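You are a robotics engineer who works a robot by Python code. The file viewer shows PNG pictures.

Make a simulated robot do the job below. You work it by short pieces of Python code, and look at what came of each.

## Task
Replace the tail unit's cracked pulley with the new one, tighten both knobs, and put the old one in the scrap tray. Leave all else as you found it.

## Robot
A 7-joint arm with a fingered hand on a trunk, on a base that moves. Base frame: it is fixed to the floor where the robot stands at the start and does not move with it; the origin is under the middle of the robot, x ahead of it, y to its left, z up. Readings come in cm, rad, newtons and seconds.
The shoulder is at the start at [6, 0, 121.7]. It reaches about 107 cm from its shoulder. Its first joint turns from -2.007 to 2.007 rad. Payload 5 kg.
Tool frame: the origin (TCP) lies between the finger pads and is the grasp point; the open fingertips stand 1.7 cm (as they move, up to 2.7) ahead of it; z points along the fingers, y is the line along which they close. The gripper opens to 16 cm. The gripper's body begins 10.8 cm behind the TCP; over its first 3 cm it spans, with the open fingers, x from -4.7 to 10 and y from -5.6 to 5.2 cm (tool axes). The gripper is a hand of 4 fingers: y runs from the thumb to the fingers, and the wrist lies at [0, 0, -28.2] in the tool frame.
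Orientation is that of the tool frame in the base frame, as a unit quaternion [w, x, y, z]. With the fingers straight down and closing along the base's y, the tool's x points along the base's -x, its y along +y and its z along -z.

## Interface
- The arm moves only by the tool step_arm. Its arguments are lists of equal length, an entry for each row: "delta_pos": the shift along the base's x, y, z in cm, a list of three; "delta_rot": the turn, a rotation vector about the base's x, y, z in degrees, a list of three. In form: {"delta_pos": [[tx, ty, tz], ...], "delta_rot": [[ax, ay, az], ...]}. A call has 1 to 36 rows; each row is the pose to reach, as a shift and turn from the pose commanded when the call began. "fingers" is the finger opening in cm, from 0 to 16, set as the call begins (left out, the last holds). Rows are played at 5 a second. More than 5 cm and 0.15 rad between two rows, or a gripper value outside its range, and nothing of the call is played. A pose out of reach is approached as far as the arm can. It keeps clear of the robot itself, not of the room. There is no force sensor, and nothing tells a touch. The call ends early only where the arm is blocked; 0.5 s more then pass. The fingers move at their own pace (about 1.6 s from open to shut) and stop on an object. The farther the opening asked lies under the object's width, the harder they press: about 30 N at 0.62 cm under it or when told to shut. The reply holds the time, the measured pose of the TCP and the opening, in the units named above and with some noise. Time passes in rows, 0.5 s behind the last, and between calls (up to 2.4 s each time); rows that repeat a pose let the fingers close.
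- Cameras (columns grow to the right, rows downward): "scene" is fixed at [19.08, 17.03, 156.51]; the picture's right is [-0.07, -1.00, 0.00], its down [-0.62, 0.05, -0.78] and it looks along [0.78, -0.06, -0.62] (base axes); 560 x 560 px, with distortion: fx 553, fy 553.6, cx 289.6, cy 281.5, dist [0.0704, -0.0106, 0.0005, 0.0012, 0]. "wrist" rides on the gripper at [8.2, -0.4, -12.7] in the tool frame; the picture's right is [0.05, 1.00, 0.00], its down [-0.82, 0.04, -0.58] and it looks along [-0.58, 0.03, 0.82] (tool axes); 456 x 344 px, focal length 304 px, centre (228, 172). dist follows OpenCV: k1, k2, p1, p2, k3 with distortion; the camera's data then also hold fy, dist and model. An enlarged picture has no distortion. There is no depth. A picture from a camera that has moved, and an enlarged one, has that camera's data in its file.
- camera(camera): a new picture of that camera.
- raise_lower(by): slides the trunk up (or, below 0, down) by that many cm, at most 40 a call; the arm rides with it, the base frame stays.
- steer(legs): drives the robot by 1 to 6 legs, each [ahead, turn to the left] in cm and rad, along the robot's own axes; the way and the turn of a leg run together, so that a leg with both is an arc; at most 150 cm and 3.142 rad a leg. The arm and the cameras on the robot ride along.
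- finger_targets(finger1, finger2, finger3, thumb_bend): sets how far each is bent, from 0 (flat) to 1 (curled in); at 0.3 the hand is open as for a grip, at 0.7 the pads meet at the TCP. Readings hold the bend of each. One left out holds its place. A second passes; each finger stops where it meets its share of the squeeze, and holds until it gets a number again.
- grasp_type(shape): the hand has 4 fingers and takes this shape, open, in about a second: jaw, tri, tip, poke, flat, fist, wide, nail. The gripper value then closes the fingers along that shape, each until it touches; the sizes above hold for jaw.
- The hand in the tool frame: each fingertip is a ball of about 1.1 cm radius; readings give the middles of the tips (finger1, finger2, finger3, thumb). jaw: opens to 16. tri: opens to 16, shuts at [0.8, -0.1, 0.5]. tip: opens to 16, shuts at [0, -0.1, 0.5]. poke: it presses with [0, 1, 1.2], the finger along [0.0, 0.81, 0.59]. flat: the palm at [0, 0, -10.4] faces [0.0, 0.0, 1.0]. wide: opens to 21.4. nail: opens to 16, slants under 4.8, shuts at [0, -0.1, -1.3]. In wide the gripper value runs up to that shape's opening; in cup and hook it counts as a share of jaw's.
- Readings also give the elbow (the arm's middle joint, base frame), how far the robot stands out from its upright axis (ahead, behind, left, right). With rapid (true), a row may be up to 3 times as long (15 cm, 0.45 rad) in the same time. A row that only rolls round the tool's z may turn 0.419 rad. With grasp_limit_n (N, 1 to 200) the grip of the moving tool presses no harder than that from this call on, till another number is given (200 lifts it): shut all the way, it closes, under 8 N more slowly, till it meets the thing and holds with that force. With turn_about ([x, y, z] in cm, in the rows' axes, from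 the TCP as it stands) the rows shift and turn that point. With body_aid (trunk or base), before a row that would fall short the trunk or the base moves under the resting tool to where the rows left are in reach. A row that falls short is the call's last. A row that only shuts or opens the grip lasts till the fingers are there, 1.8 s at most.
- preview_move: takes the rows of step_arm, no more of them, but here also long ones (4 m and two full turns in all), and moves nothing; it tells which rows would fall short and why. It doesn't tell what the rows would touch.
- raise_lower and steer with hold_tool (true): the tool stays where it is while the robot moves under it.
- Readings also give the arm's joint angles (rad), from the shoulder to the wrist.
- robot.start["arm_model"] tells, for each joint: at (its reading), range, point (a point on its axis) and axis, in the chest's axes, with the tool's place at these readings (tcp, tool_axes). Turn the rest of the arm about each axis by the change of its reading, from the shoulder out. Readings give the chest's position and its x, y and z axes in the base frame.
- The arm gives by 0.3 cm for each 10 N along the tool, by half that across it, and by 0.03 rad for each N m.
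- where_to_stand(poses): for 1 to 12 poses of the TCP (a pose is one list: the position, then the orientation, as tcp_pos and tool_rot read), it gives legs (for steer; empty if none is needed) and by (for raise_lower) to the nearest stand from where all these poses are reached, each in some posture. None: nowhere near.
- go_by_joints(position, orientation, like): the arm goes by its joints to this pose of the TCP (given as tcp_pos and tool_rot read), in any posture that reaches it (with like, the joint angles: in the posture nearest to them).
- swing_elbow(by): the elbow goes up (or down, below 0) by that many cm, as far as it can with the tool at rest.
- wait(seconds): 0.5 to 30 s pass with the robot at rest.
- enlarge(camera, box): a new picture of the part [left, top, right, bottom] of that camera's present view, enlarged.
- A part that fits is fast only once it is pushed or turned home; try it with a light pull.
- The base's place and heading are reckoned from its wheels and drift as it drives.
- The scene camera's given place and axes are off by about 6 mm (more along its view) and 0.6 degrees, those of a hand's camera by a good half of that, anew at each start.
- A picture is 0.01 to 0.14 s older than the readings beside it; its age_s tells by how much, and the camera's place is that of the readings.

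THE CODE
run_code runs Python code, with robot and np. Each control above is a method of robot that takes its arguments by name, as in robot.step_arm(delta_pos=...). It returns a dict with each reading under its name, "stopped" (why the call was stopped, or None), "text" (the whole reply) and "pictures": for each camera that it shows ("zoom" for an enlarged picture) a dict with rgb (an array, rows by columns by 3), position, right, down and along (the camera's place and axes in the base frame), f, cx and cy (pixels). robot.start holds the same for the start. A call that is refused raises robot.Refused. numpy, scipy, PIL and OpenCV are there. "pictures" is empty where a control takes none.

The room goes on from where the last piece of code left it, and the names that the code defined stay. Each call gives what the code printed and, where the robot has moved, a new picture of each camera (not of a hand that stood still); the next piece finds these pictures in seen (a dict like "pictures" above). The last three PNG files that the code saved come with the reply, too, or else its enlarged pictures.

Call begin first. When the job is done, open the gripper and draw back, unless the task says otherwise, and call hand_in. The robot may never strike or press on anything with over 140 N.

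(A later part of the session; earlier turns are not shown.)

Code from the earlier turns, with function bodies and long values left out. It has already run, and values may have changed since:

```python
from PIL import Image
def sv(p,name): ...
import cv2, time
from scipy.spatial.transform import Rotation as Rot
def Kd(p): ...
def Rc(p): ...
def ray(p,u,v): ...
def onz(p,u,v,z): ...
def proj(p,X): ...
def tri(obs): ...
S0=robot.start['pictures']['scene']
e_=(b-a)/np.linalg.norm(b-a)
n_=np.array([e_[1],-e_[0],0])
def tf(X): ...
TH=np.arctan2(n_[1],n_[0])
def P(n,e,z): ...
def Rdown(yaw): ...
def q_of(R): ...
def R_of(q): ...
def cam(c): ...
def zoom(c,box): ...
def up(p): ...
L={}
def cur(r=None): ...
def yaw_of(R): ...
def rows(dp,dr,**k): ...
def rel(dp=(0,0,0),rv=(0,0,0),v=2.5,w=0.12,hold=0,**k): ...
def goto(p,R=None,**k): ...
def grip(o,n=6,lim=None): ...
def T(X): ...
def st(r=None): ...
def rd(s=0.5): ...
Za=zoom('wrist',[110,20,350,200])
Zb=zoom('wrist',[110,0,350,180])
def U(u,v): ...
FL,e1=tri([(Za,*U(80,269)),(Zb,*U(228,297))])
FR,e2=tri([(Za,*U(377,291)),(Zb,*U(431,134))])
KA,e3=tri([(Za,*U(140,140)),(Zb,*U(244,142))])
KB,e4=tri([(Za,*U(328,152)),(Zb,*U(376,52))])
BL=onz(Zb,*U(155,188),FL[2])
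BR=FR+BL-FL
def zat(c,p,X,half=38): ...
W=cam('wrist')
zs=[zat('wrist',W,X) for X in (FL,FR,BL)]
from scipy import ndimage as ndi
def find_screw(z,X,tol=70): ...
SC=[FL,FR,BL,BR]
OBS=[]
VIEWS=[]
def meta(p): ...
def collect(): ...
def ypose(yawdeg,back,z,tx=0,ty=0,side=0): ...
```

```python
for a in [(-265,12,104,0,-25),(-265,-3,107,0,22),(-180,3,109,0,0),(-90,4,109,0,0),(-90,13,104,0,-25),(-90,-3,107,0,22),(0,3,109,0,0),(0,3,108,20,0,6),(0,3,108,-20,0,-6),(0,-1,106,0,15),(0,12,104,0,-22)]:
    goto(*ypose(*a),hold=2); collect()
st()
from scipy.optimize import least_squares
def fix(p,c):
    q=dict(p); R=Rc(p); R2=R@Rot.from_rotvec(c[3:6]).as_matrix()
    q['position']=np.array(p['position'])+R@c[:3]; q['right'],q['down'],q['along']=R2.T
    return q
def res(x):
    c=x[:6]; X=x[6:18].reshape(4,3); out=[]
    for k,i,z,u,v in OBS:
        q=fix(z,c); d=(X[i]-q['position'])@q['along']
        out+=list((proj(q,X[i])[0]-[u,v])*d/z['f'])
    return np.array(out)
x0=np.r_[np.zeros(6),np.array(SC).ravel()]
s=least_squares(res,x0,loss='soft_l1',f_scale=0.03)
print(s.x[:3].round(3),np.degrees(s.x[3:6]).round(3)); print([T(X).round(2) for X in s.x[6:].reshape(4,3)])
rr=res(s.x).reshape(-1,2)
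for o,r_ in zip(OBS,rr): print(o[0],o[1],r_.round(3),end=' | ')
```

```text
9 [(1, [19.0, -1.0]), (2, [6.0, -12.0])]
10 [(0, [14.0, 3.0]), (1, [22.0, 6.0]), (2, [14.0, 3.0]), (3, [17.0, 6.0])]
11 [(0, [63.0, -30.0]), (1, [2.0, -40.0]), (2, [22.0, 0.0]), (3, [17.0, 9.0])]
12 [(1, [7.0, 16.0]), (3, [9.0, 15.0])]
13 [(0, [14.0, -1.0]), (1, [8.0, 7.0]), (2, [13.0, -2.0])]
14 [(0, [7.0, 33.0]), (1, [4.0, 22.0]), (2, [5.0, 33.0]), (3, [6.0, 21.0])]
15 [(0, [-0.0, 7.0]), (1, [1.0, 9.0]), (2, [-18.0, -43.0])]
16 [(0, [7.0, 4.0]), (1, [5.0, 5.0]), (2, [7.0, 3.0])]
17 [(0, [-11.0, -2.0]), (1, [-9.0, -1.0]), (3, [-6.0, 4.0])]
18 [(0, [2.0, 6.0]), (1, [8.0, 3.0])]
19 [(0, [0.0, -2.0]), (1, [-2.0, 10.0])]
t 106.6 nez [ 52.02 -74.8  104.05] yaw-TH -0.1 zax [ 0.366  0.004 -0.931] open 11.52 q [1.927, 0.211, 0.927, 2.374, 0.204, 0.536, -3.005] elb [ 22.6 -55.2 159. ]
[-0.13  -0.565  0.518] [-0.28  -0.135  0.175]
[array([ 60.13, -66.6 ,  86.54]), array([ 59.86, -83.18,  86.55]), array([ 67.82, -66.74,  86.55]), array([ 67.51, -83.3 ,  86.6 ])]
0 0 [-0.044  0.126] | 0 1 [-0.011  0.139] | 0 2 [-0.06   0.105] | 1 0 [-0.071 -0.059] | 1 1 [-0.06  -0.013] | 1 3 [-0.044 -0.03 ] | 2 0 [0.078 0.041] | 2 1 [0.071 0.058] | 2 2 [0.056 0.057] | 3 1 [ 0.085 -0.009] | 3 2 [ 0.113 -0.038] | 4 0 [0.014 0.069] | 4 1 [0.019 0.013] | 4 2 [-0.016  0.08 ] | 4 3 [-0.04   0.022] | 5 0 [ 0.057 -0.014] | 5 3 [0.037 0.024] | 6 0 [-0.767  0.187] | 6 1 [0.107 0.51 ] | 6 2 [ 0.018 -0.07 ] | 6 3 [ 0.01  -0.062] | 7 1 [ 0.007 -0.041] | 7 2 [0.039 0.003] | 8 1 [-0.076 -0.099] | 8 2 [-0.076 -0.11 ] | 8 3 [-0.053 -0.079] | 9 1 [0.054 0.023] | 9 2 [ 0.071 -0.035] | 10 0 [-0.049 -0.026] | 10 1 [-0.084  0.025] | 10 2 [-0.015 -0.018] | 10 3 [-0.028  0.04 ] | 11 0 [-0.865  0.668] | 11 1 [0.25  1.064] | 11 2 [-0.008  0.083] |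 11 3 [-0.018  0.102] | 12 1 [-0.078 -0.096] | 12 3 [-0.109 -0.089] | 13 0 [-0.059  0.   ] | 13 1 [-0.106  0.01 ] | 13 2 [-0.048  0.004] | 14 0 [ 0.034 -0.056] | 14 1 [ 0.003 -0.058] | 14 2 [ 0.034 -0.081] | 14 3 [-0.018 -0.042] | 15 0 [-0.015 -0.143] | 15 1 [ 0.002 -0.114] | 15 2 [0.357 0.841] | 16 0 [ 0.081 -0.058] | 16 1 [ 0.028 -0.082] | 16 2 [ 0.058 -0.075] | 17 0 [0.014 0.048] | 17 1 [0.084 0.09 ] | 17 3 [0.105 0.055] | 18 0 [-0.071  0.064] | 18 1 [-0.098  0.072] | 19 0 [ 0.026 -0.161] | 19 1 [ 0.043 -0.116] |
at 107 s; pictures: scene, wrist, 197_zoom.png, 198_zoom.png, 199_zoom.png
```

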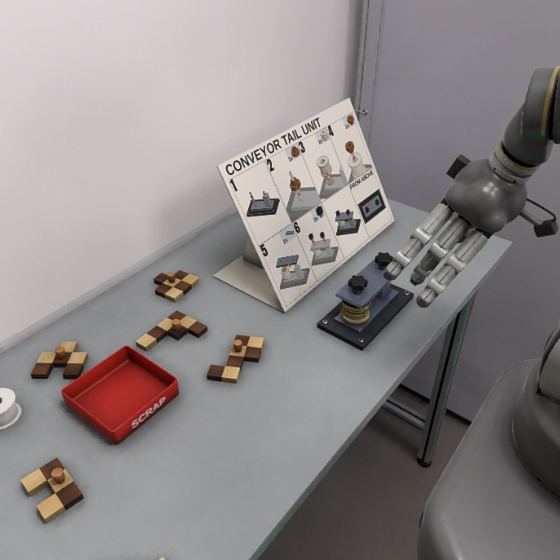

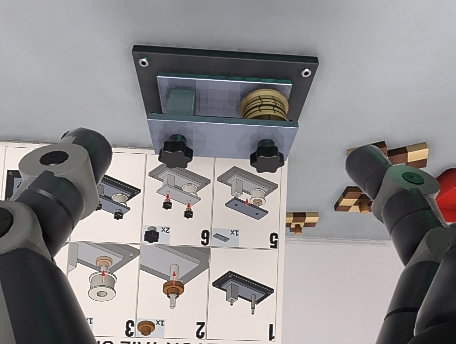

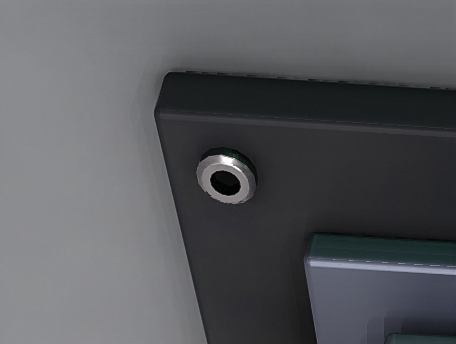

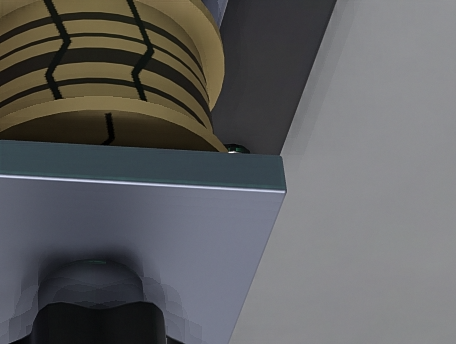

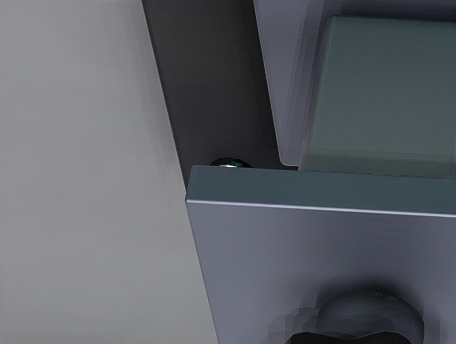

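```python
OBS=[o for o,r_ in zip(OBS,rr) if np.linalg.norm(r_)<0.3]
for W,r in VIEWS:
    p,R=cur(r); print(R.inv().apply(np.array(W['position'])-p).round(2), np.degrees((R.inv()*Rot.from_matrix(Rc(W))).as_rotvec()).round(2), r['chest position'], r['chest axes'][2])
s=least_squares(res,s.x)
print(s.x[:3].round(3),np.degrees(s.x[3:6]).round(3)); print([T(X).round(2) for X in s.x[6:].reshape(4,3)])
print(np.std(s.fun)); C=np.linalg.inv(s.jac.T@s.jac)*np.var(s.fun); print(np.sqrt(np.diag(C)).round(3))
```

```text
[  8.38  -0.31 -12.7 ] [-28.17 -26.76  84.04] [44.72, -16.77, 121.63] [0.0001, 0.0, 1.0]
[  8.1   -0.26 -12.77] [-28.16 -26.77  84.06] [44.72, -16.77, 121.67] [0.0001, 0.0, 1.0]
[  8.37  -0.35 -12.76] [-28.23 -26.86  83.99] [44.72, -16.77, 121.67] [0.0001, 0.0, 1.0]
[  8.16  -0.46 -12.68] [-28.24 -26.62  83.93] [44.72, -16.77, 121.68] [0.0001, 0.0, 1.0]
[  8.33  -0.43 -12.81] [-28.2  -26.6   84.09] [44.72, -16.76, 121.68] [0.0001, 0.0001, 1.0]
[  8.24  -0.49 -12.81] [-28.09 -26.75  84.07] [44.72, -16.77, 121.58] [0.0001, 0.0, 1.0]
[  8.13  -0.56 -12.74] [-28.06 -26.74  84.11] [44.72, -16.77, 121.58] [0.0001, 0.0, 1.0]
[  8.1   -0.48 -12.77] [-28.16 -26.75  84.05] [44.72, -16.77, 121.62] [0.0001, 0.0, 1.0]
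[  7.98  -0.26 -12.81] [-28.12 -26.79  83.99] [44.72, -16.77, 121.59] [0.0001, 0.0, 1.0]
[  8.19  -0.54 -12.8 ] [-28.23 -26.85  83.92] [44.84, -16.73, 121.61] [0.0001, 0.0, 1.0]
[  8.08  -0.3  -12.96] [-28.13 -26.76  84.06] [44.83, -16.72, 121.64] [0.0, 0.0001, 1.0]
[  8.24  -0.54 -12.63] [-28.21 -26.78  84.13] [44.84, -16.73, 121.63] [0.0001, 0.0, 1.0]
[  8.19  -0.47 -12.72] [-28.18 -26.64  84.02] [44.84, -16.73, 121.63] [0.0001, 0.0, 1.0]
[  8.19  -0.5  -12.74] [-28.11 -26.62  84.06] [44.73, -16.79, 121.71] [0.0, 0.0002, 1.0]
[  8.3   -0.34 -12.63] [-28.27 -26.92  84.  ] [44.69, -16.86, 121.71] [0.0001, 0.0, 1.0]
[  8.09  -0.23 -12.9 ] [-27.99 -26.65  84.02] [44.81, -16.79, 121.54] [0.0001, 0.0, 1.0]
[  8.22  -0.45 -12.8 ] [-28.14 -26.63  84.12] [44.79, -16.78, 121.54] [-0.0001, 0.0001, 1.0]
[  8.17  -0.35 -12.92] [-28.03 -26.73  84.11] [44.82, -16.8, 121.55] [0.0002, -0.0001, 1.0]
[  8.18  -0.23 -12.76] [-28.17 -26.59  83.92] [44.81, -16.78, 121.55] [0.0001, 0.0001, 1.0]
[  8.15  -0.3  -12.93] [-28.17 -26.71  83.96] [44.75, -16.86, 121.73] [0.0, -0.0001, 1.0]
[-0.152 -0.396  0.216] [-0.113  0.043 -0.351]
[array([ 60.01, -66.56,  86.59]), array([ 59.89, -83.3 ,  86.58]), array([ 67.78, -66.62,  86.53]), array([ 67.64, -83.36,  86.55])]
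0.0622607992492312
[0.153 0.118 0.221 0.003 0.005 0.005 0.062 0.056 0.056 0.064 0.065 0.048 0.057 0.059 0.052 0.07  0.061 0.073]
at 107 s; pictures: none, as the robot has not moved
```

```python
Ms=[]
for W,r in VIEWS:
    p,R=cur(r); Ms.append((R.inv().apply(np.array(W['position'])-p),R.inv()*Rot.from_matrix(Rc(W))))
Mp=np.mean([m[0] for m in Ms],0); MR=Rot.concatenate([m[1] for m in Ms]).mean()
print(Mp,MR.as_matrix().T.round(4))
def blend(z,r,wp,wr):
    p,R=cur(r); q=dict(z)
    q['position']=(1-wp)*np.array(z['position'])+wp*(p+R.apply(Mp))
    R0=Rot.from_matrix(Rc(z)); R1=R*MR
    R2=R0*Rot.from_rotvec(wr*(R0.inv()*R1).as_rotvec()); q['right'],q['down'],q['along']=R2.as_matrix().T
    return q
O0=list(OBS)
for wp,wr in [(0,0),(1,1),(1,0),(0,1),(.5,.5),(.3,.3),(.7,.7),(.5,0),(.5,1)]:
    OBS=[(k,i,blend(z,VIEWS[k][1],wp,wr),u,v) for k,i,z,u,v in O0]
    s=least_squares(res,s.x)
    print(wp,wr,np.std(s.fun).round(4),s.x[:3].round(3),np.degrees(s.x[3:6]).round(3),T(s.x[6:].reshape(4,3).mean(0)).round(2))
OBS=O0
```

```text
[  8.18952245  -0.39180696 -12.78141763] [[ 0.0519  0.9987 -0.    ]
 [-0.8152  0.0423 -0.5777]
 [-0.5769  0.03    0.8163]]
0 0 0.062 [-0.149 -0.397  0.221] [-0.113  0.035 -0.345] [ 63.83 -74.96  86.56]
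1 1 0.0476 [-0.307 -0.309  0.101] [-0.061  0.478 -1.156] [ 63.86 -75.08  86.59]
1 0 0.065 [-0.109 -0.564  0.611] [-0.212  0.09  -0.934] [ 63.86 -75.07  86.52]
0 1 0.0723 [-0.34  -0.137 -0.277] [ 0.046  0.409 -0.568] [ 63.83 -74.97  86.64]
0.5 0.5 0.0433 [-0.225 -0.352  0.163] [-0.086  0.253 -0.75 ] [ 63.84 -75.02  86.58]
0.3 0.3 0.0488 [-0.194 -0.37   0.187] [-0.096  0.165 -0.588] [ 63.84 -75.    86.57]
0.7 0.7 0.0418 [-0.257 -0.335  0.138] [-0.076  0.342 -0.912] [ 63.85 -75.05  86.58]
0.5 0 0.05 [-0.128 -0.482  0.417] [-0.164  0.062 -0.639] [ 63.85 -75.02  86.54]
0.5 1 0.047 [-0.323 -0.224 -0.087] [-0.009  0.442 -0.861] [ 63.84 -75.03  86.62]
at 107 s; pictures: none, as the robot has not moved
```

```python
WB=0.6
OBS=[(k,i,blend(z,VIEWS[k][1],WB,WB),u,v) for k,i,z,u,v in O0]
s=least_squares(res,s.x); CAL=s.x[:6].copy(); SC=list(s.x[6:].reshape(4,3)); OBS=O0
print(CAL,[T(X).round(2) for X in SC])
def cal(p,r=None): return fix(blend(p,r or L['r'],WB,WB),CAL)
def wz(X,half=38):
    W=cal(cam('wrist')); return cal(zat('wrist',W,X,half))
def big(p,name,k=2,flip=False,pts=None,grid=True):
    im=np.asarray(p['rgb']).astype('uint8').copy()
    im=cv2.resize(im,None,fx=k,fy=k,interpolation=cv2.INTER_CUBIC)
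    if pts is not None:
        for u,v in proj(p,pts): cv2.circle(im,(int(round((u+.5)*k-.5)),int(round((v+.5)*k-.5))),1,(0,255,0),-1)
    if flip: im=im[::-1,::-1]
    if name: Image.fromarray(im).save(name)
    return im
UC=np.mean(SC,0)
M1=wz(UC+[0,0,5],100); big(M1,'a.png')
goto(*ypose(0,3,106),hold=2); rd(); M2=wz(UC+[0,0,6],100); big(M2,'b.png')
goto(*ypose(-90,6,106),hold=2); rd(); M3=wz(UC+[0,0,6],110); big(M3,'c.png')
```

```text
[-0.24119552 -0.34367407  0.15061136 -0.00140978  0.00518911 -0.01450547] [array([ 59.94, -66.66,  86.59]), array([ 59.97, -83.43,  86.6 ]), array([ 67.73, -66.64,  86.56]), array([ 67.74, -83.41,  86.56])]
at 112 s; pictures: scene, wrist, a.png, b.png, c.png
```

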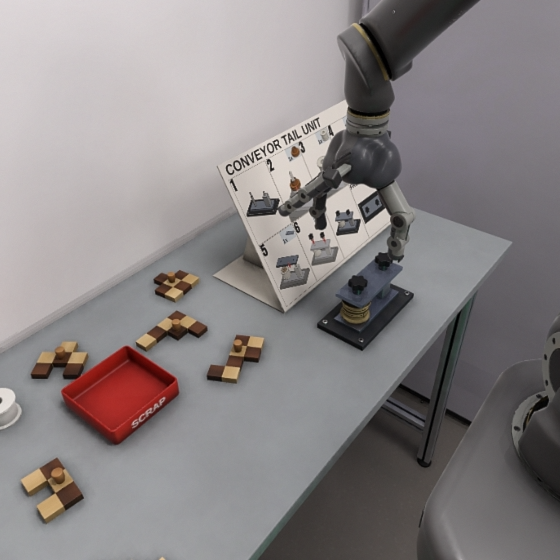

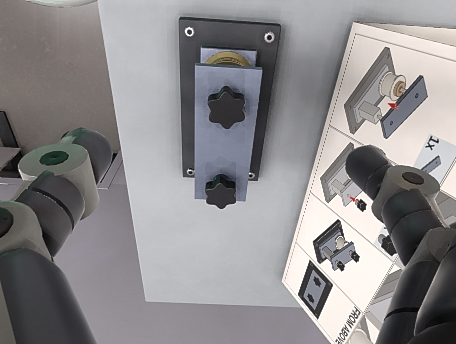

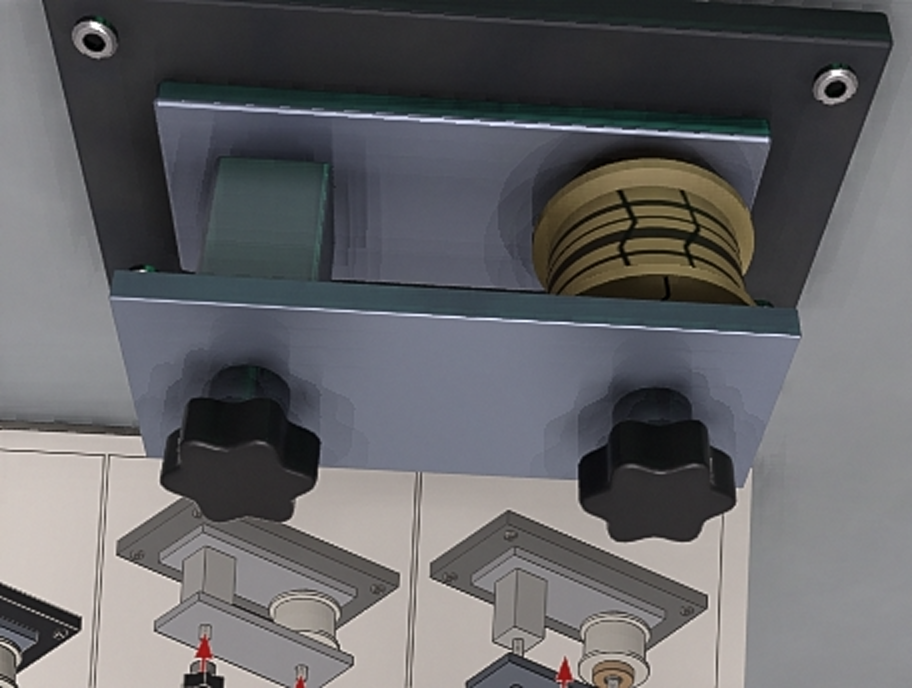

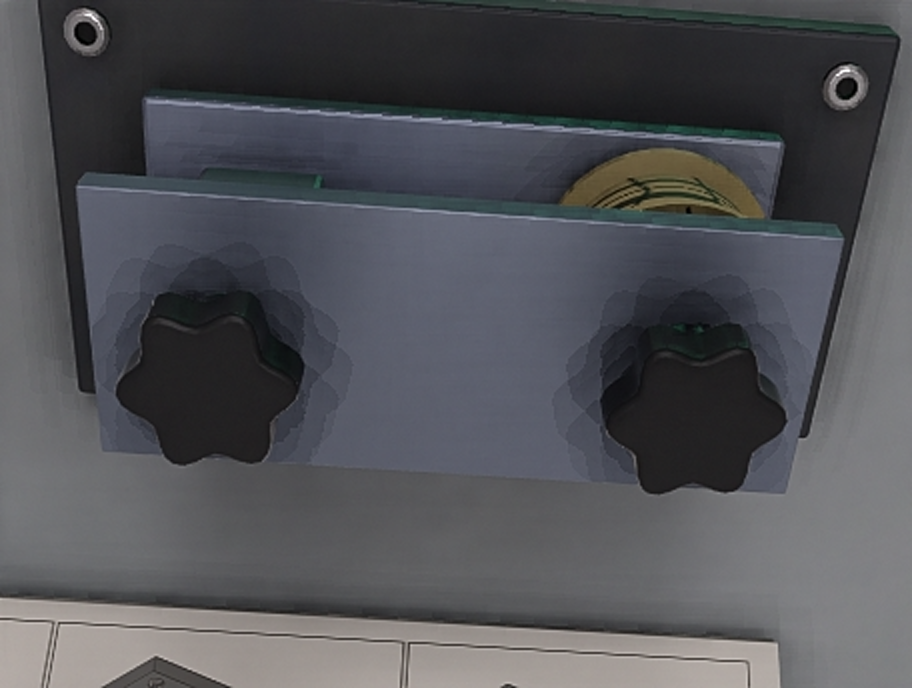

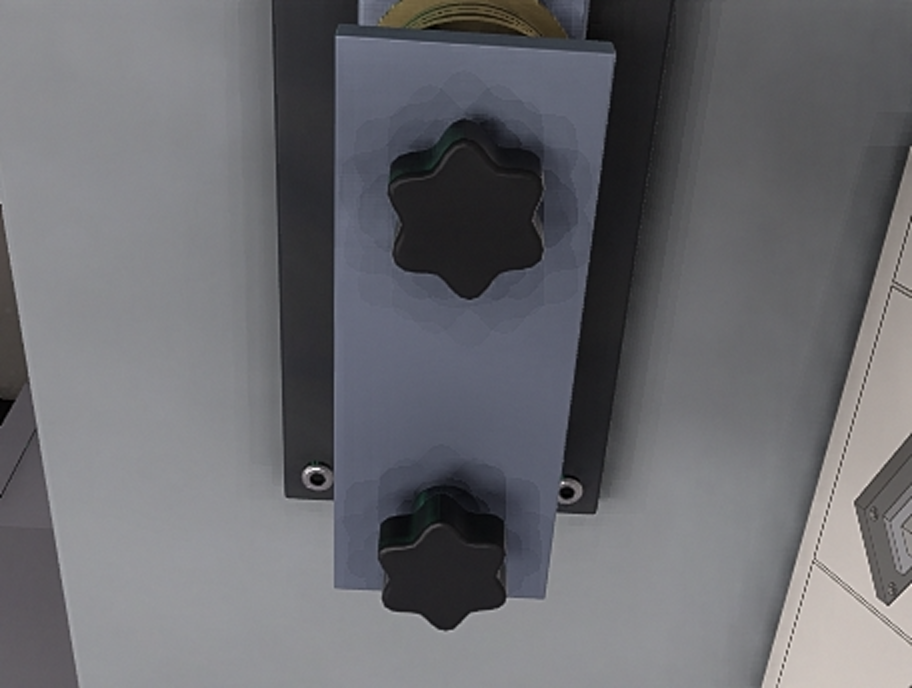

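```python
def h(p,u,v,k=2): return (p,(u+.5)/k-.5,(v+.5)/k-.5)
def show(n,obs):
    X,e=tri(obs); print(n,T(X).round(2),e); return X
show('pFR',[h(M1,113,295),h(M2,78,185),h(M3,335,588)])
show('pFL',[h(M1,800,336),h(M2,843,239),h(M3,336,36)])
show('pBR',[h(M1,147,457),h(M2,102,451),h(M3,545,599)])
show('pBL',[h(M1,743,487),h(M2,786,493),h(M3,615,55)])
show('pFRlow',[h(M1,115,270),h(M2,83,172)])
show('KA',[h(M1,657,492),h(M2,696,420),h(M3,468,222)])
show('KB',[h(M1,241,472),h(M2,208,388),h(M3,443,578)])
show('KA l',[h(M1,735,497),h(M2,786,422),h(M3,467,142)])
show('KA r',[h(M1,580,484),h(M2,606,416),h(M3,470,297)])
show('KB l',[h(M1,318,476),h(M2,300,384),h(M3,440,524)])
show('KB r',[h(M1,163,468),h(M2,117,390),h(M3,446,629)])
show('lFR',[h(M1,155,100),h(M2,144,99)]);show('lFL',[h(M1,769,138),h(M2,783,142)])
show('bFL',[h(M1,891,42),h(M2,899,37)])
def onn(p,u,v,n):
    o,r=ray(p,u,v); return o+r*(n-o@n_)/(r@n_)
print(T(onn(*h(M1,891,42),59.05)),T(onn(*h(M1,886,14),59.05)))
show('card',[h(M1,753,457),h(M2,778,641)])
print(T(onn(*h(M1,113,295),61.3)),T(onn(*h(M1,115,270),61.3)))
for uv in [(205,438),(203,398)]: print(T(onn(*h(M1,*uv),62.45)))
```

```text
pFR [ 61.08 -82.15  93.13] [0.05, 0.1, 0.07]
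pFL [ 61.04 -67.91  93.16] [0.03, 0.07, 0.04]
pBR [ 66.64 -82.19  93.12] [0.06, 0.09, 0.05]
pBL [ 66.57 -67.88  93.13] [0.02, 0.07, 0.06]
pFRlow [ 60.9  -82.15  92.66] [0.03, 0.03]
KA [ 63.83 -70.56  95.42] [0.03, 0.07, 0.09]
KB [ 63.83 -79.52  95.51] [0.08, 0.07, 0.12]
KA l [ 63.7  -68.92  95.53] [0.03, 0.06, 0.1]
KA r [ 63.96 -72.23  95.26] [0.06, 0.08, 0.14]
KB l [ 63.64 -77.86  95.6 ] [0.05, 0.13, 0.14]
KB r [ 64.01 -81.21  95.41] [0.09, 0.05, 0.12]
lFR [ 60.99 -82.12  87.28] [0.01, 0.01]
lFL [ 60.9  -68.04  87.32] [0.03, 0.03]
bFL [ 58.72 -65.77  86.5 ] [0.02, 0.02]
[ 59.05       -65.626579    86.04826884] [ 59.05       -65.60160132  85.04571299]
card [ 76.1  -64.72  84.99] [0.05, 0.05]
[ 61.3        -82.17116977  92.97308955] [ 61.3        -82.24690188  92.2730852 ]
[ 62.45       -80.04873216  95.65235802]
[ 62.45       -80.22543666  94.62411081]
at 112 s; pictures: none, as the robot has not moved
```

```python
def one(p,u,v,e):
    o,r=ray(p,u,v); return o+r*(e-o@e_)/(r@e_)
print(T(one(S0,285,312,-65.6)),T(one(S0,218,164,-65.6)))
KA=P(63.84,-70.54,95.5);KB=P(63.84,-79.52,95.5)
YAW=[-90.0]
def RY(y): return Rdown(TH+np.radians(y))
def yawnow():
    y=np.degrees(yaw_of(cur()[1])-TH); q7=L['r']['joint angles'][6]
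    guess=-np.degrees(q7+2.4)
    return y+360*np.round((guess-y)/360)
def go(p,y,v=2.5,w=0.14,hold=2,**k):
    # go to a position with the tool upright and an unwrapped yaw (deg from the table normal)
    p0,R0=cur(); y0=yawnow(); dy=y-y0
    if abs(dy)>100:
        m=int(np.ceil(abs(dy)/100))
        for j in range(1,m):
            goto(p0+(np.array(p)-p0)*j/m,RY(y0+dy*j/m),v=v,w=w,**k)
    return goto(p,RY(y),v=v,w=w,hold=hold,**k)
grip(5.5)
go(KA+[0,0,8],-265.5); go(KA+[0,0,3],-265.5); rd(); st()
z=wz(KA,70); big(z,'a.png',pts=[KA,cur()[0]+[0,0,-0.5]])
```

```text
[ 74.70637793 -65.6         86.00978573] [ 89.35278639 -65.6        112.52955245]
t 122.0 nez [ 63.61 -70.47  98.44] yaw-TH 95.1 zax [ 0.003 -0.003 -1.   ] open 5.52 q [0.469, 0.45, -0.145, 2.019, -0.103, 0.785, 2.19] elb [ 41.4 -54.  154.8]
at 122 s; pictures: scene, wrist, a.png
```

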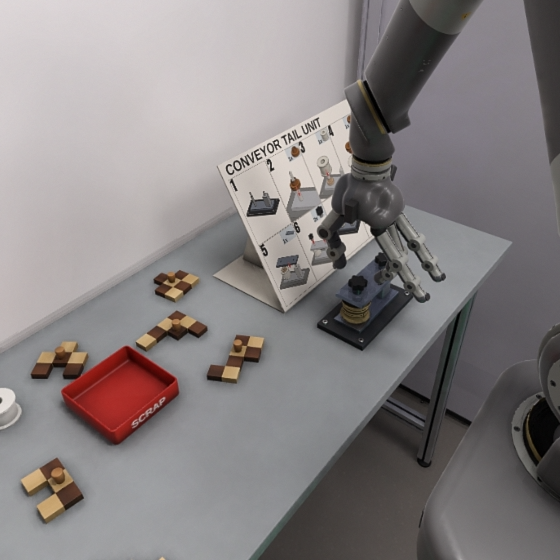

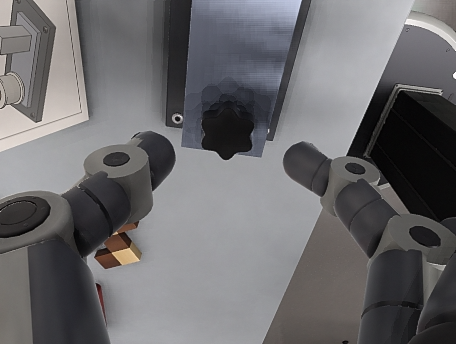

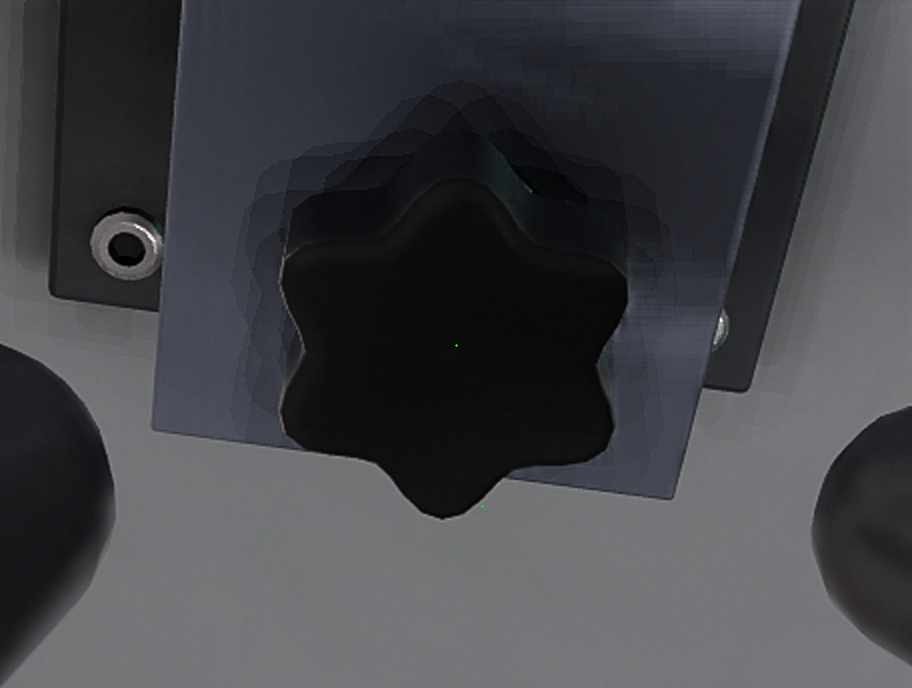

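```python
CMD={'p':cur()[0].copy(),'R':cur()[1]}
HIST=[]
def rows(dp,dr,**k):
    r=robot.step_arm(delta_pos=[list(map(float,p)) for p in dp],delta_rot=[list(map(float,a)) for a in dr],**k); L['r']=r
    CMD['p']=CMD['p']+np.array(dp[-1],float); CMD['R']=Rot.from_rotvec(np.radians(dr[-1]))*CMD['R']
    if r['stopped']: print('STOPPED',r['stopped']); print(r['text'][:400])
    return r
def goto(p,R=None,**k):
    rv=np.zeros(3) if R is None else (R*CMD['R'].inv()).as_rotvec()
    return rel(np.array(p,float)-CMD['p'],rv,**k)
def go(p,y,v=2.5,w=0.14,hold=2,**k):
    p0=CMD['p'].copy(); y0=yawnow(); dy=y-y0
    if abs(dy)>150:
        m=int(np.ceil(abs(dy)/150))
        for j in range(1,m):
            goto(p0+(np.array(p)-p0)*j/m,RY(y0+dy*j/m),v=v,w=w,**k)
    return goto(p,RY(y),v=v,w=w,hold=hold,**k)
def camtcp(W):
    R=Rot.from_matrix(Rc(W))*MR.inv(); return np.array(W['position'])-R.apply(Mp),R
def err(pr=True):
    p,R=cur(); p2,R2=camtcp(cam('wrist'))
    a=T(p-CMD['p']);b=T(p2-CMD['p']); ra=T(np.degrees((R*CMD['R'].inv()).as_rotvec())); rb=T(np.degrees((R2*CMD['R'].inv()).as_rotvec()))
    if pr: print('cmd',T(CMD['p']).round(2),'tcp-cmd',a.round(2),'cam-cmd',b.round(2),'rot',ra.round(2),rb.round(2),'open',L['r']['opening'])
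    return np.r_[a,b,ra,rb]
E=[]
base=CMD['p'].copy()
for d in [(0,0,1),(0,0,0),(1,0,0),(0,0,0),(0,1,0),(0,0,0),(-1,0,0),(0,0,0),(0,-1,0),(0,0,0)]:
    goto(base+P(*d),hold=2); E.append(err())
for y in [-205.5,-145.5,-85.5,-25.5,-85.5,-145.5,-205.5,-265.5]:
    go(base,y); E.append(err())
E=np.array(E); print(E.mean(0).round(2),E.std(0).round(2)); st()
```

```text
cmd [ 63.61 -70.47  99.44] tcp-cmd [ 0.22 -0.07  0.14] cam-cmd [ 0.34  0.1  -0.06] rot [-0.11 -0.05 -0.  ] [-0.03  0.09 -0.04] open 5.52
cmd [ 63.61 -70.47  98.44] tcp-cmd [0.12 0.06 0.12] cam-cmd [ 0.03 -0.01  0.17] rot [0. 0. 0.] [0.05 0.02 0.01] open 5.52
cmd [ 64.61 -70.47  98.44] tcp-cmd [ 0.2  -0.01  0.  ] cam-cmd [0.16 0.09 0.04] rot [ 0.21  0.09 -0.11] [ 0.08  0.1  -0.11] open 5.52
cmd [ 63.61 -70.47  98.44] tcp-cmd [ 0.22 -0.08  0.1 ] cam-cmd [0.15 0.03 0.07] rot [0.11 0.05 0.  ] [-0.02  0.   -0.06] open 5.52
cmd [ 63.61 -69.47  98.44] tcp-cmd [ 0.13 -0.    0.18] cam-cmd [ 0.09  0.05 -0.  ] rot [ 0.11  0.05 -0.11] [-0.03  0.06 -0.03] open 5.52
cmd [ 63.61 -70.47  98.44] tcp-cmd [ 0.25 -0.    0.03] cam-cmd [0.14 0.16 0.12] rot [ 0.15 -0.06  0.  ] [ 0.    0.03 -0.01] open 5.52
cmd [ 62.61 -70.47  98.44] tcp-cmd [0.19 0.03 0.04] cam-cmd [0.26 0.09 0.04] rot [-0.06 -0.15 -0.11] [-0.01 -0.07 -0.01] open 5.52
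cmd [ 63.61 -70.47  98.44] tcp-cmd [ 0.26 -0.04  0.19] cam-cmd [0.18 0.18 0.12] rot [0.11 0.05 0.  ] [ 0.03  0.03 -0.03] open 5.52
cmd [ 63.61 -71.47  98.44] tcp-cmd [0.17 0.12 0.05] cam-cmd [0.09 0.15 0.1 ] rot [ 0.15 -0.06  0.  ] [ 0.1  -0.03 -0.  ] open 5.52
cmd [ 63.61 -70.47  98.44] tcp-cmd [ 0.19 -0.18  0.  ] cam-cmd [ 0.16 -0.07  0.13] rot [ 0.05 -0.11  0.  ] [-0.01  0.09 -0.02] open 5.52
cmd [ 63.61 -70.47  98.44] tcp-cmd [0.24 0.11 0.1 ] cam-cmd [0.26 0.14 0.08] rot [-0.34  0.11 -0.22] [-0.31 -0.    0.01] open 5.52
cmd [ 63.61 -70.47  98.44] tcp-cmd [ 0.2  -0.08 -0.01] cam-cmd [ 0.17  0.06 -0.01] rot [-0.23  0.03 -0.25] [-0.28 -0.04 -0.26] open 5.52
cmd [ 63.61 -70.47  98.44] tcp-cmd [ 0.25 -0.06  0.01] cam-cmd [0.22 0.06 0.05] rot [-0.05  0.11 -0.27] [ 0.05 -0.05 -0.21] open 5.52
cmd [ 63.61 -70.47  98.44] tcp-cmd [ 0.23 -0.08  0.02] cam-cmd [0.19 0.   0.1 ] rot [ 0.09 -0.07 -0.22] [ 0.09 -0.08 -0.19] open 5.52
cmd [ 63.61 -70.47  98.44] tcp-cmd [ 0.07 -0.09  0.15] cam-cmd [0.12 0.13 0.13] rot [ 0.15 -0.06 -0.16] [ 0.12 -0.09 -0.29] open 5.52
cmd [ 63.61 -70.47  98.44] tcp-cmd [ 0.05 -0.08  0.11] cam-cmd [ 0.16  0.05 -0.02] rot [-0.25 -0.2  -0.25] [-0.11 -0.28 -0.23] open 5.52
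cmd [ 63.61 -70.47  98.44] tcp-cmd [ 0.23 -0.01  0.  ] cam-cmd [0.09 0.09 0.16] rot [ 0.02 -0.16 -0.45] [-0.03 -0.01 -0.37] open 5.52
cmd [ 63.61 -70.47  98.44] tcp-cmd [ 0.3  -0.15  0.09] cam-cmd [0.36 0.02 0.12] rot [ 0.27  0.24 -0.16] [ 0.17  0.3  -0.3 ] open 5.52
[ 0.2  -0.03  0.07  0.18  0.07  0.07  0.02 -0.01 -0.13 -0.01  0.   -0.12] [0.07 0.08 0.06 0.08 0.06 0.06 0.16 0.11 0.13 0.12 0.11 0.12]
t 146.0 nez [ 63.91 -70.62  98.53] yaw-TH 94.3 zax [-0.004  0.005 -1.   ] open 5.52 q [0.468, 0.456, -0.145, 2.009, -0.11, 0.803, 2.203] elb [ 41.6 -53.6 154.6]
at 146 s; pictures: scene, wrist
```

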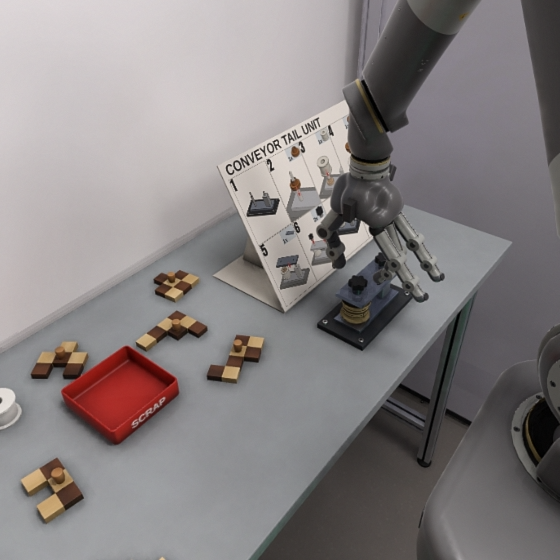

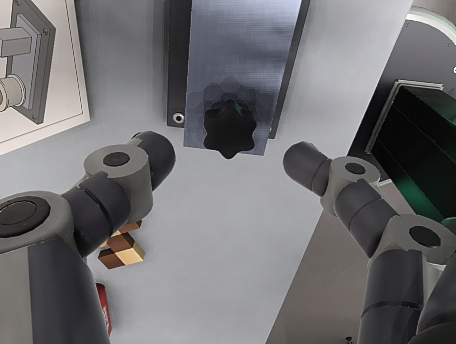

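```python
CMD['p']=CMD['p']+P(0.19,0.01,0.07); CMD['R']=Rot.from_euler('z',-0.13,degrees=True)*CMD['R']
go(KA+[0,0,2],-265.5); grip(4.6)
go(KA+[0,0,-0.05],-265.5,v=1); err()
z1=wz(KA,70)
r=grip(0,n=8); err(); print(r['fingertips'],r['bend'])
z2=wz(KA,70); sv({'rgb':np.hstack([z1['rgb'],z2['rgb']])},'a.png')
SK=[335,255,395,315]
sv(zoom('scene',[320,235,410,325]),'b.png')
```

```text
cmd [ 63.84 -70.54  95.45] tcp-cmd [ 0.08 -0.06 -0.09] cam-cmd [0.1 0.1 0.1] rot [ 0.21  0.09 -0.01] [ 0.16  0.24 -0.06] open 4.53
cmd [ 63.84 -70.54  95.45] tcp-cmd [ 0.    0.05 -0.07] cam-cmd [0.11 0.11 0.04] rot [ 0.06  0.15 -0.01] [ 0.14  0.3  -0.01] open 2.6
[[2.99, 9.5, 0.41], [0.0, 2.18, 0.48], [-2.99, 9.53, 0.47], [-0.01, -2.51, 0.38]] [0.26, 0.65, 0.27, 0.63]
at 153 s; pictures: scene, wrist, a.png, b.png
```

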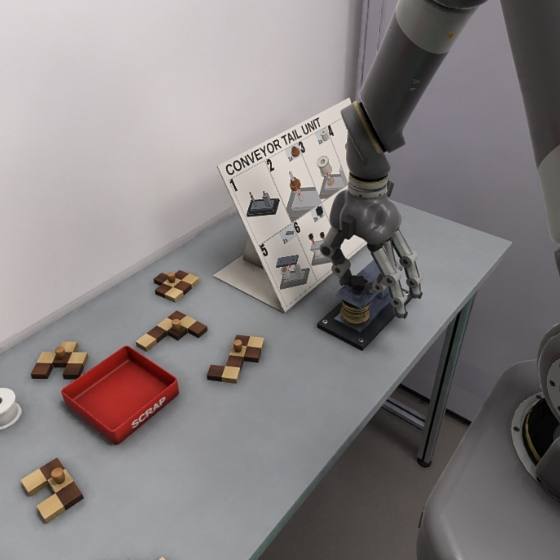

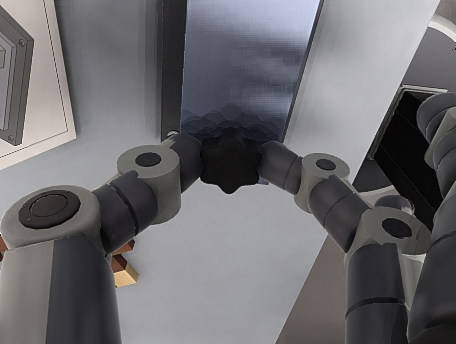

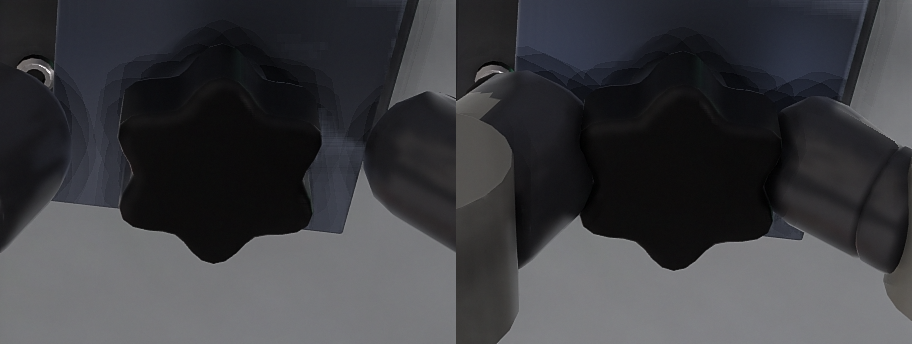

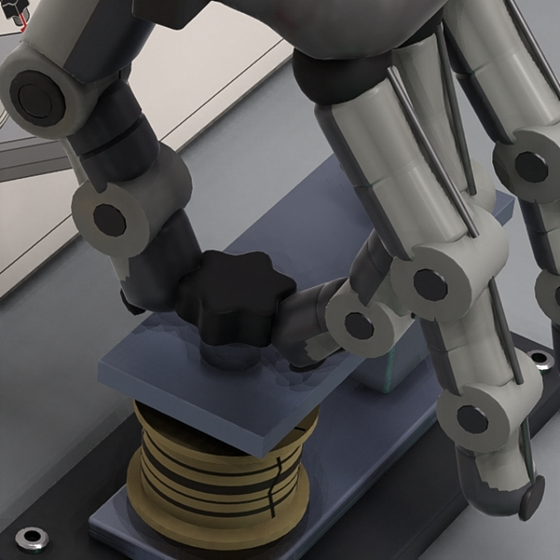

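```python
r=rd(1); print(r['opening'],r['fingertips'],r['bend'])
r=robot.finger_targets(finger1=0,finger3=0); L['r']=r; print(r['text'])
r=rd(1); print(r['opening'],r['fingertips'],r['bend'])
sv(zoom('scene',[320,235,410,325]),'b.png')
```

```text
2.6 [[2.99, 9.5, 0.41], [0.0, 2.18, 0.48], [-2.99, 9.53, 0.47], [-0.01, -2.51, 0.38]] [0.26, 0.65, 0.27, 0.63]
t: 155.2
tcp_pos: [95.1, 0.63, 95.38]
tool_rot: [0.001, 0.948, -0.32, -0.001]
opening: 13.92
shape: fingers
bend: [0.0, 0.65, 0.02, 0.63]
fingertips: [[2.98, 12.5, -1.47], [0.0, 2.18, 0.48], [-3.04, 12.44, -1.44], [-0.01, -2.51, 0.38]]
joint angles: [0.475, 0.517, -0.141, 2.012, -0.072, 0.726, 2.206]
elbow: [69.55, -4.47, 153.15]
trunk travel left (down, up): [-82.6, 16.4]
robot x, y, heading: [44.5, -16.96, 0.864]
stands out: [54.0, 30.2, 34.5, 37.7]
chest position: [44.83, -16.76, 121.61]
chest axes: [[0.6499, 0.76, -0.0006], [-0.76, 0.6499, 0.0002], [0.0005, 0.0003, 1.0]]
13.95 [[2.98, 12.63, -1.61], [0.0, 2.18, 0.48], [-3.04, 12.44, -1.44], [-0.01, -2.51, 0.38]] [0.0, 0.65, 0.02, 0.63]
at 156 s; pictures: scene, wrist, b.png
```

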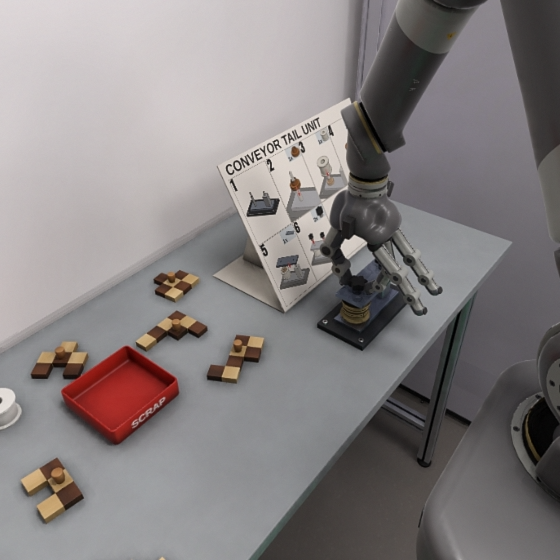

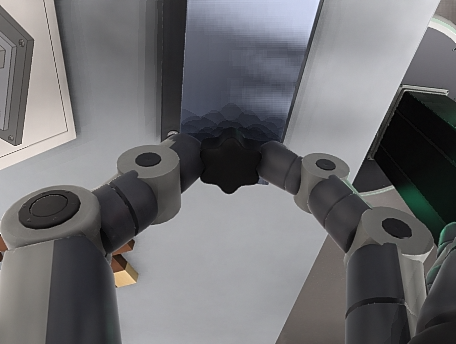

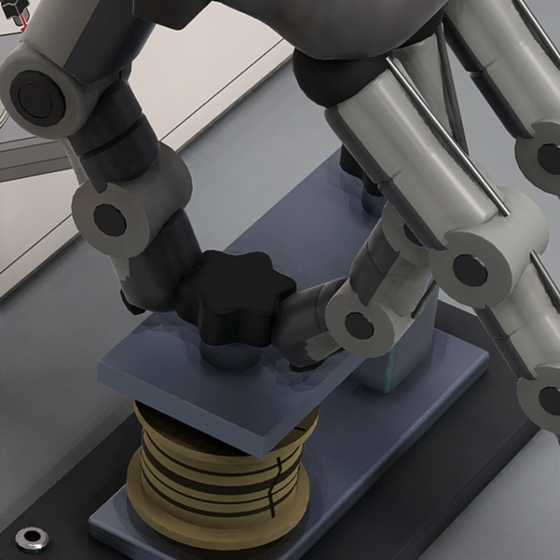

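```python
def turn(deg,dz=0,w=0.1,hold=1,**k): return rel([0,0,dz],[0,0,np.radians(deg)],w=w,hold=hold,**k)
def fz(): return zoom('wrist',[158,105,298,211])
def sz(box=[320,235,410,325]): return zoom('scene',box)
def tips(): r=L['r']; print('tips',r['fingertips'][1],r['fingertips'][3],'idle',r['fingertips'][0][1:],r['fingertips'][2][1:])
ims=[]
for a in (20,40):
    turn(a,w=0.05); err(); tips(); ims.append(fz()['rgb'])
sv({'rgb':np.hstack(ims)},'a.png'); sv(sz(),'b.png')
```

```text
cmd [ 63.84 -70.54  95.45] tcp-cmd [ 0.02  0.05 -0.07] cam-cmd [ 0.01  0.08 -0.11] rot [ 0.    0.41 -0.32] [-0.03  0.32 -0.3 ] open 13.95
tips [0.0, 2.18, 0.48] [-0.01, -2.51, 0.38] idle [12.63, -1.61] [12.44, -1.44]
cmd [ 63.84 -70.54  95.45] tcp-cmd [ 0.02  0.07 -0.06] cam-cmd [-0.11  0.   -0.08] rot [-0.32 -0.05 -0.34] [-0.58 -0.07 -0.35] open 13.94
tips [0.0, 2.18, 0.48] [0.02, -2.33, 0.35] idle [12.63, -1.61] [12.44, -1.44]
at 161 s; pictures: scene, wrist, a.png, b.png
```

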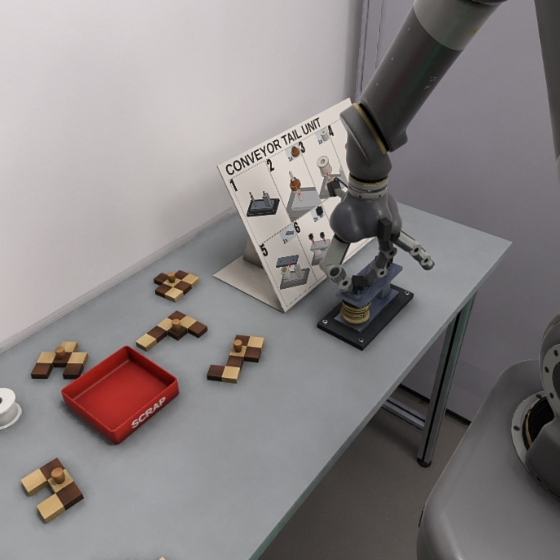

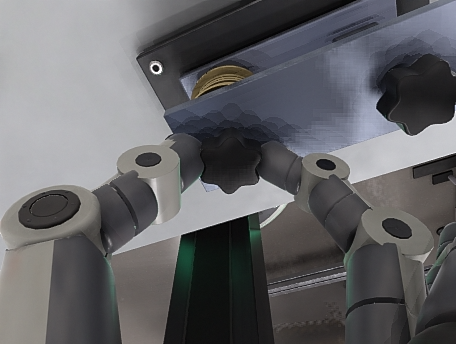

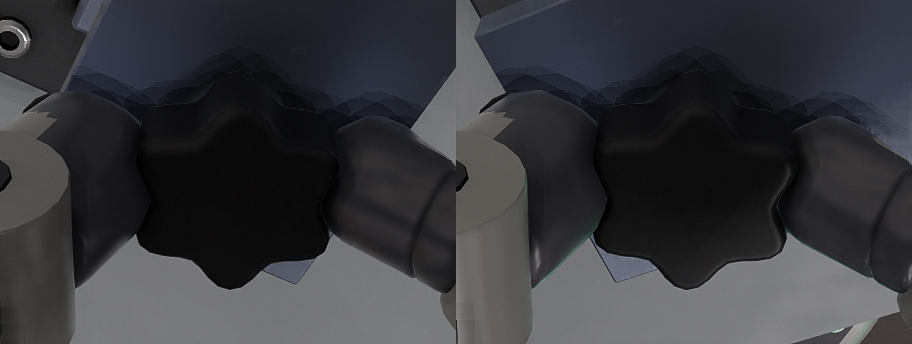

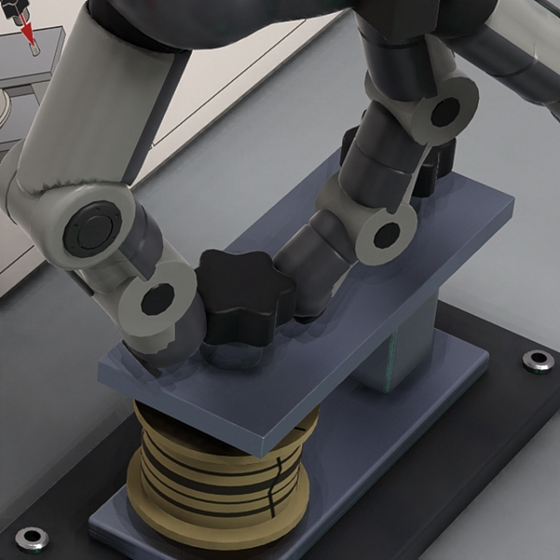

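```python
SB=[335,250,405,320]
ims=[]
for a in (60,60,60):
    turn(a,dz=0.02,w=0.12); err(); tips(); ims.append(fz()['rgb'])
sv({'rgb':np.hstack(ims)},'a.png'); st()
r=robot.grasp_type(shape='tip'); L['r']=r; tips()
grip(5.5,n=8); tips(); sv(sz([310,240,420,350]),'b.png')
```

```text
cmd [ 63.84 -70.54  95.47] tcp-cmd [ 0.02  0.08 -0.04] cam-cmd [-0.03  0.12 -0.05] rot [-0.15 -0.33 -0.25] [-0.16 -0.29 -0.34] open 13.96
tips [0.0, 2.18, 0.48] [0.02, -2.33, 0.35] idle [12.63, -1.61] [12.44, -1.44]
cmd [ 63.84 -70.54  95.49] tcp-cmd [ 0.04 -0.02 -0.1 ] cam-cmd [-0.06  0.04 -0.07] rot [-0.18 -0.45 -0.05] [ 0.06 -0.34 -0.16] open 13.92
tips [0.01, 2.3, 0.57] [-0.04, -2.39, 0.29] idle [12.63, -1.61] [12.44, -1.44]
cmd [ 63.84 -70.54  95.51] tcp-cmd [ 0.05 -0.05 -0.09] cam-cmd [-0.08  0.11  0.11] rot [ 0.44 -0.18  0.02] [ 0.38 -0.21  0.03] open 13.91
tips [0.01, 2.3, 0.57] [-0.04, -2.39, 0.29] idle [12.63, -1.61] [12.44, -1.44]
t 167.5 nez [ 63.89 -70.59  95.42] yaw-TH -25.5 zax [ 0.003  0.008 -1.   ] open 13.91 q [1.25, 0.663, 0.791, 2.018, -0.916, 0.869, -1.368] elb [ 34.3 -68.1 150.2]
tips [-0.07, 3.35, 0.61] [0.02, -3.38, 0.47] idle [12.63, -1.61] [12.48, -1.5]
tips [0.02, 3.78, 0.74] [0.06, -4.03, 0.32] idle [12.49, -1.5] [12.48, -1.5]
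at 171 s; pictures: scene, wrist, a.png, b.png
```

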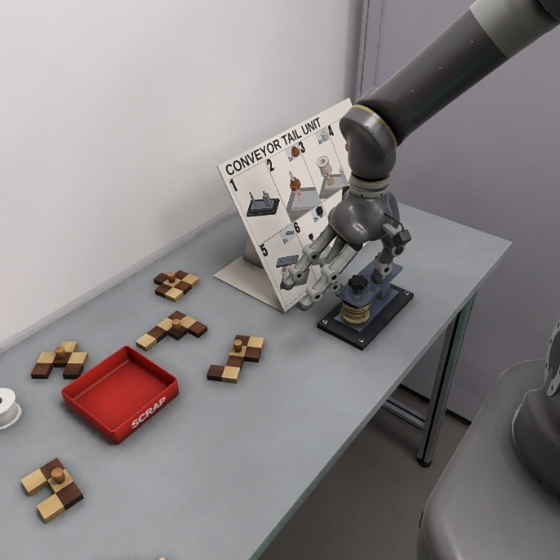

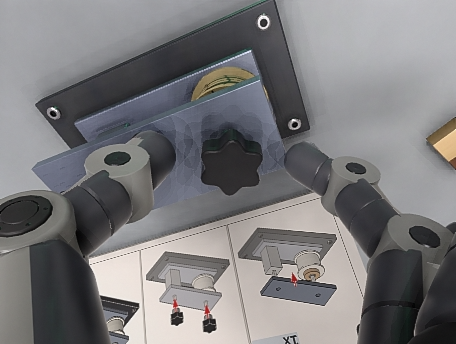

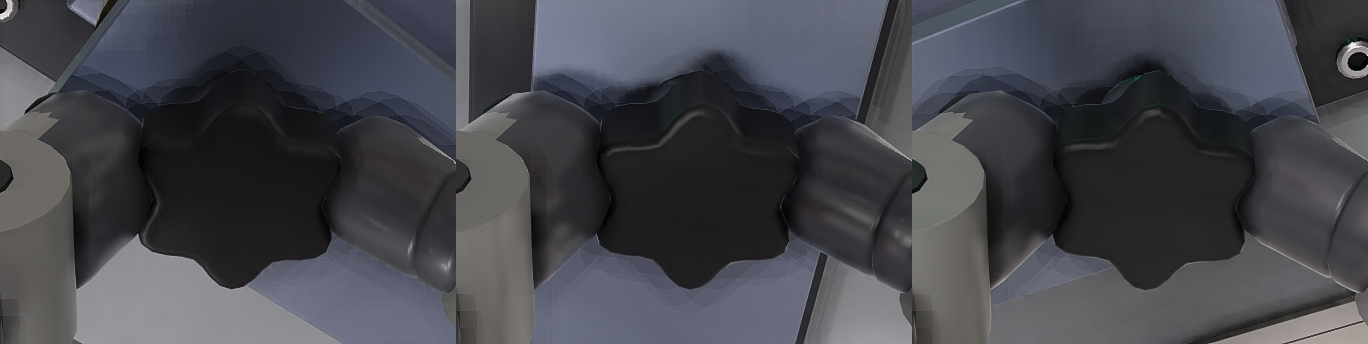

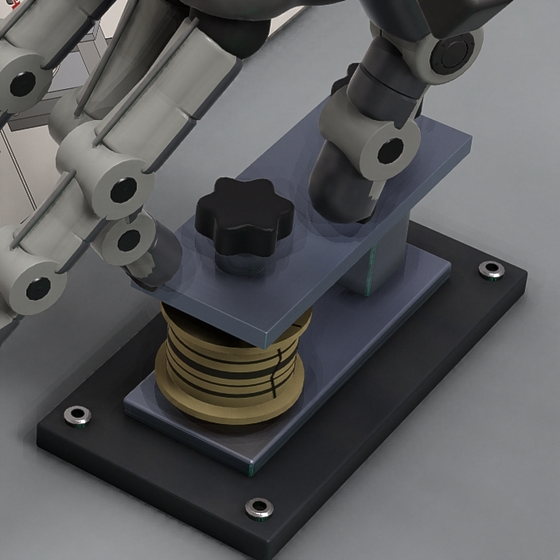

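```python
def flat():
    r=robot.finger_targets(finger1=0,finger3=0); L['r']=r; return r
zA=[95.45+0.09]
def stroke(K,zl,y0,deg,pitch=0.125,pull=0.3):
    go(np.r_[K[:2],zl[0]+2.0],yawnow(),hold=0)
    go(np.r_[K[:2],zl[0]+2.0],y0,w=0.35,hold=1)
    go(np.r_[K[:2],zl[0]],y0,v=1,hold=1)
    grip(0,n=1); o=L['r']['opening']; flat(); tips()
    dz=pitch*deg/360
    turn(deg,dz=dz,w=0.2); zl[0]+=dz
    e0=err(); a=sz([310,240,420,350])['rgb']
    rel([0,0,pull],hold=2); e1=err(); b=sz([310,240,420,350])['rgb']; tips()
    return a,b
a,b=stroke(KA,zA,-265.5,240)
sv({'rgb':np.hstack([a,b])},'a.png')
```

```text
tips [0.01, 2.0, 0.56] [0.01, -2.47, 0.35] idle [12.49, -1.51] [12.7, -1.71]
cmd [ 63.84 -70.54  95.62] tcp-cmd [0.19 0.04 0.01] cam-cmd [ 0.1  -0.07 -0.  ] rot [ 0.3  -0.37  0.25] [ 0.33 -0.32  0.19] open 13.89
cmd [ 63.84 -70.54  95.92] tcp-cmd [ 0.19  0.04 -0.25] cam-cmd [ 0.03  0.03 -0.31] rot [ 0.37 -0.27  0.25] [ 0.35 -0.31  0.29] open 13.89
tips [-0.05, 2.25, 0.55] [0.01, -2.47, 0.35] idle [12.49, -1.51] [12.61, -1.63]
at 185 s; pictures: scene, wrist, a.png
```

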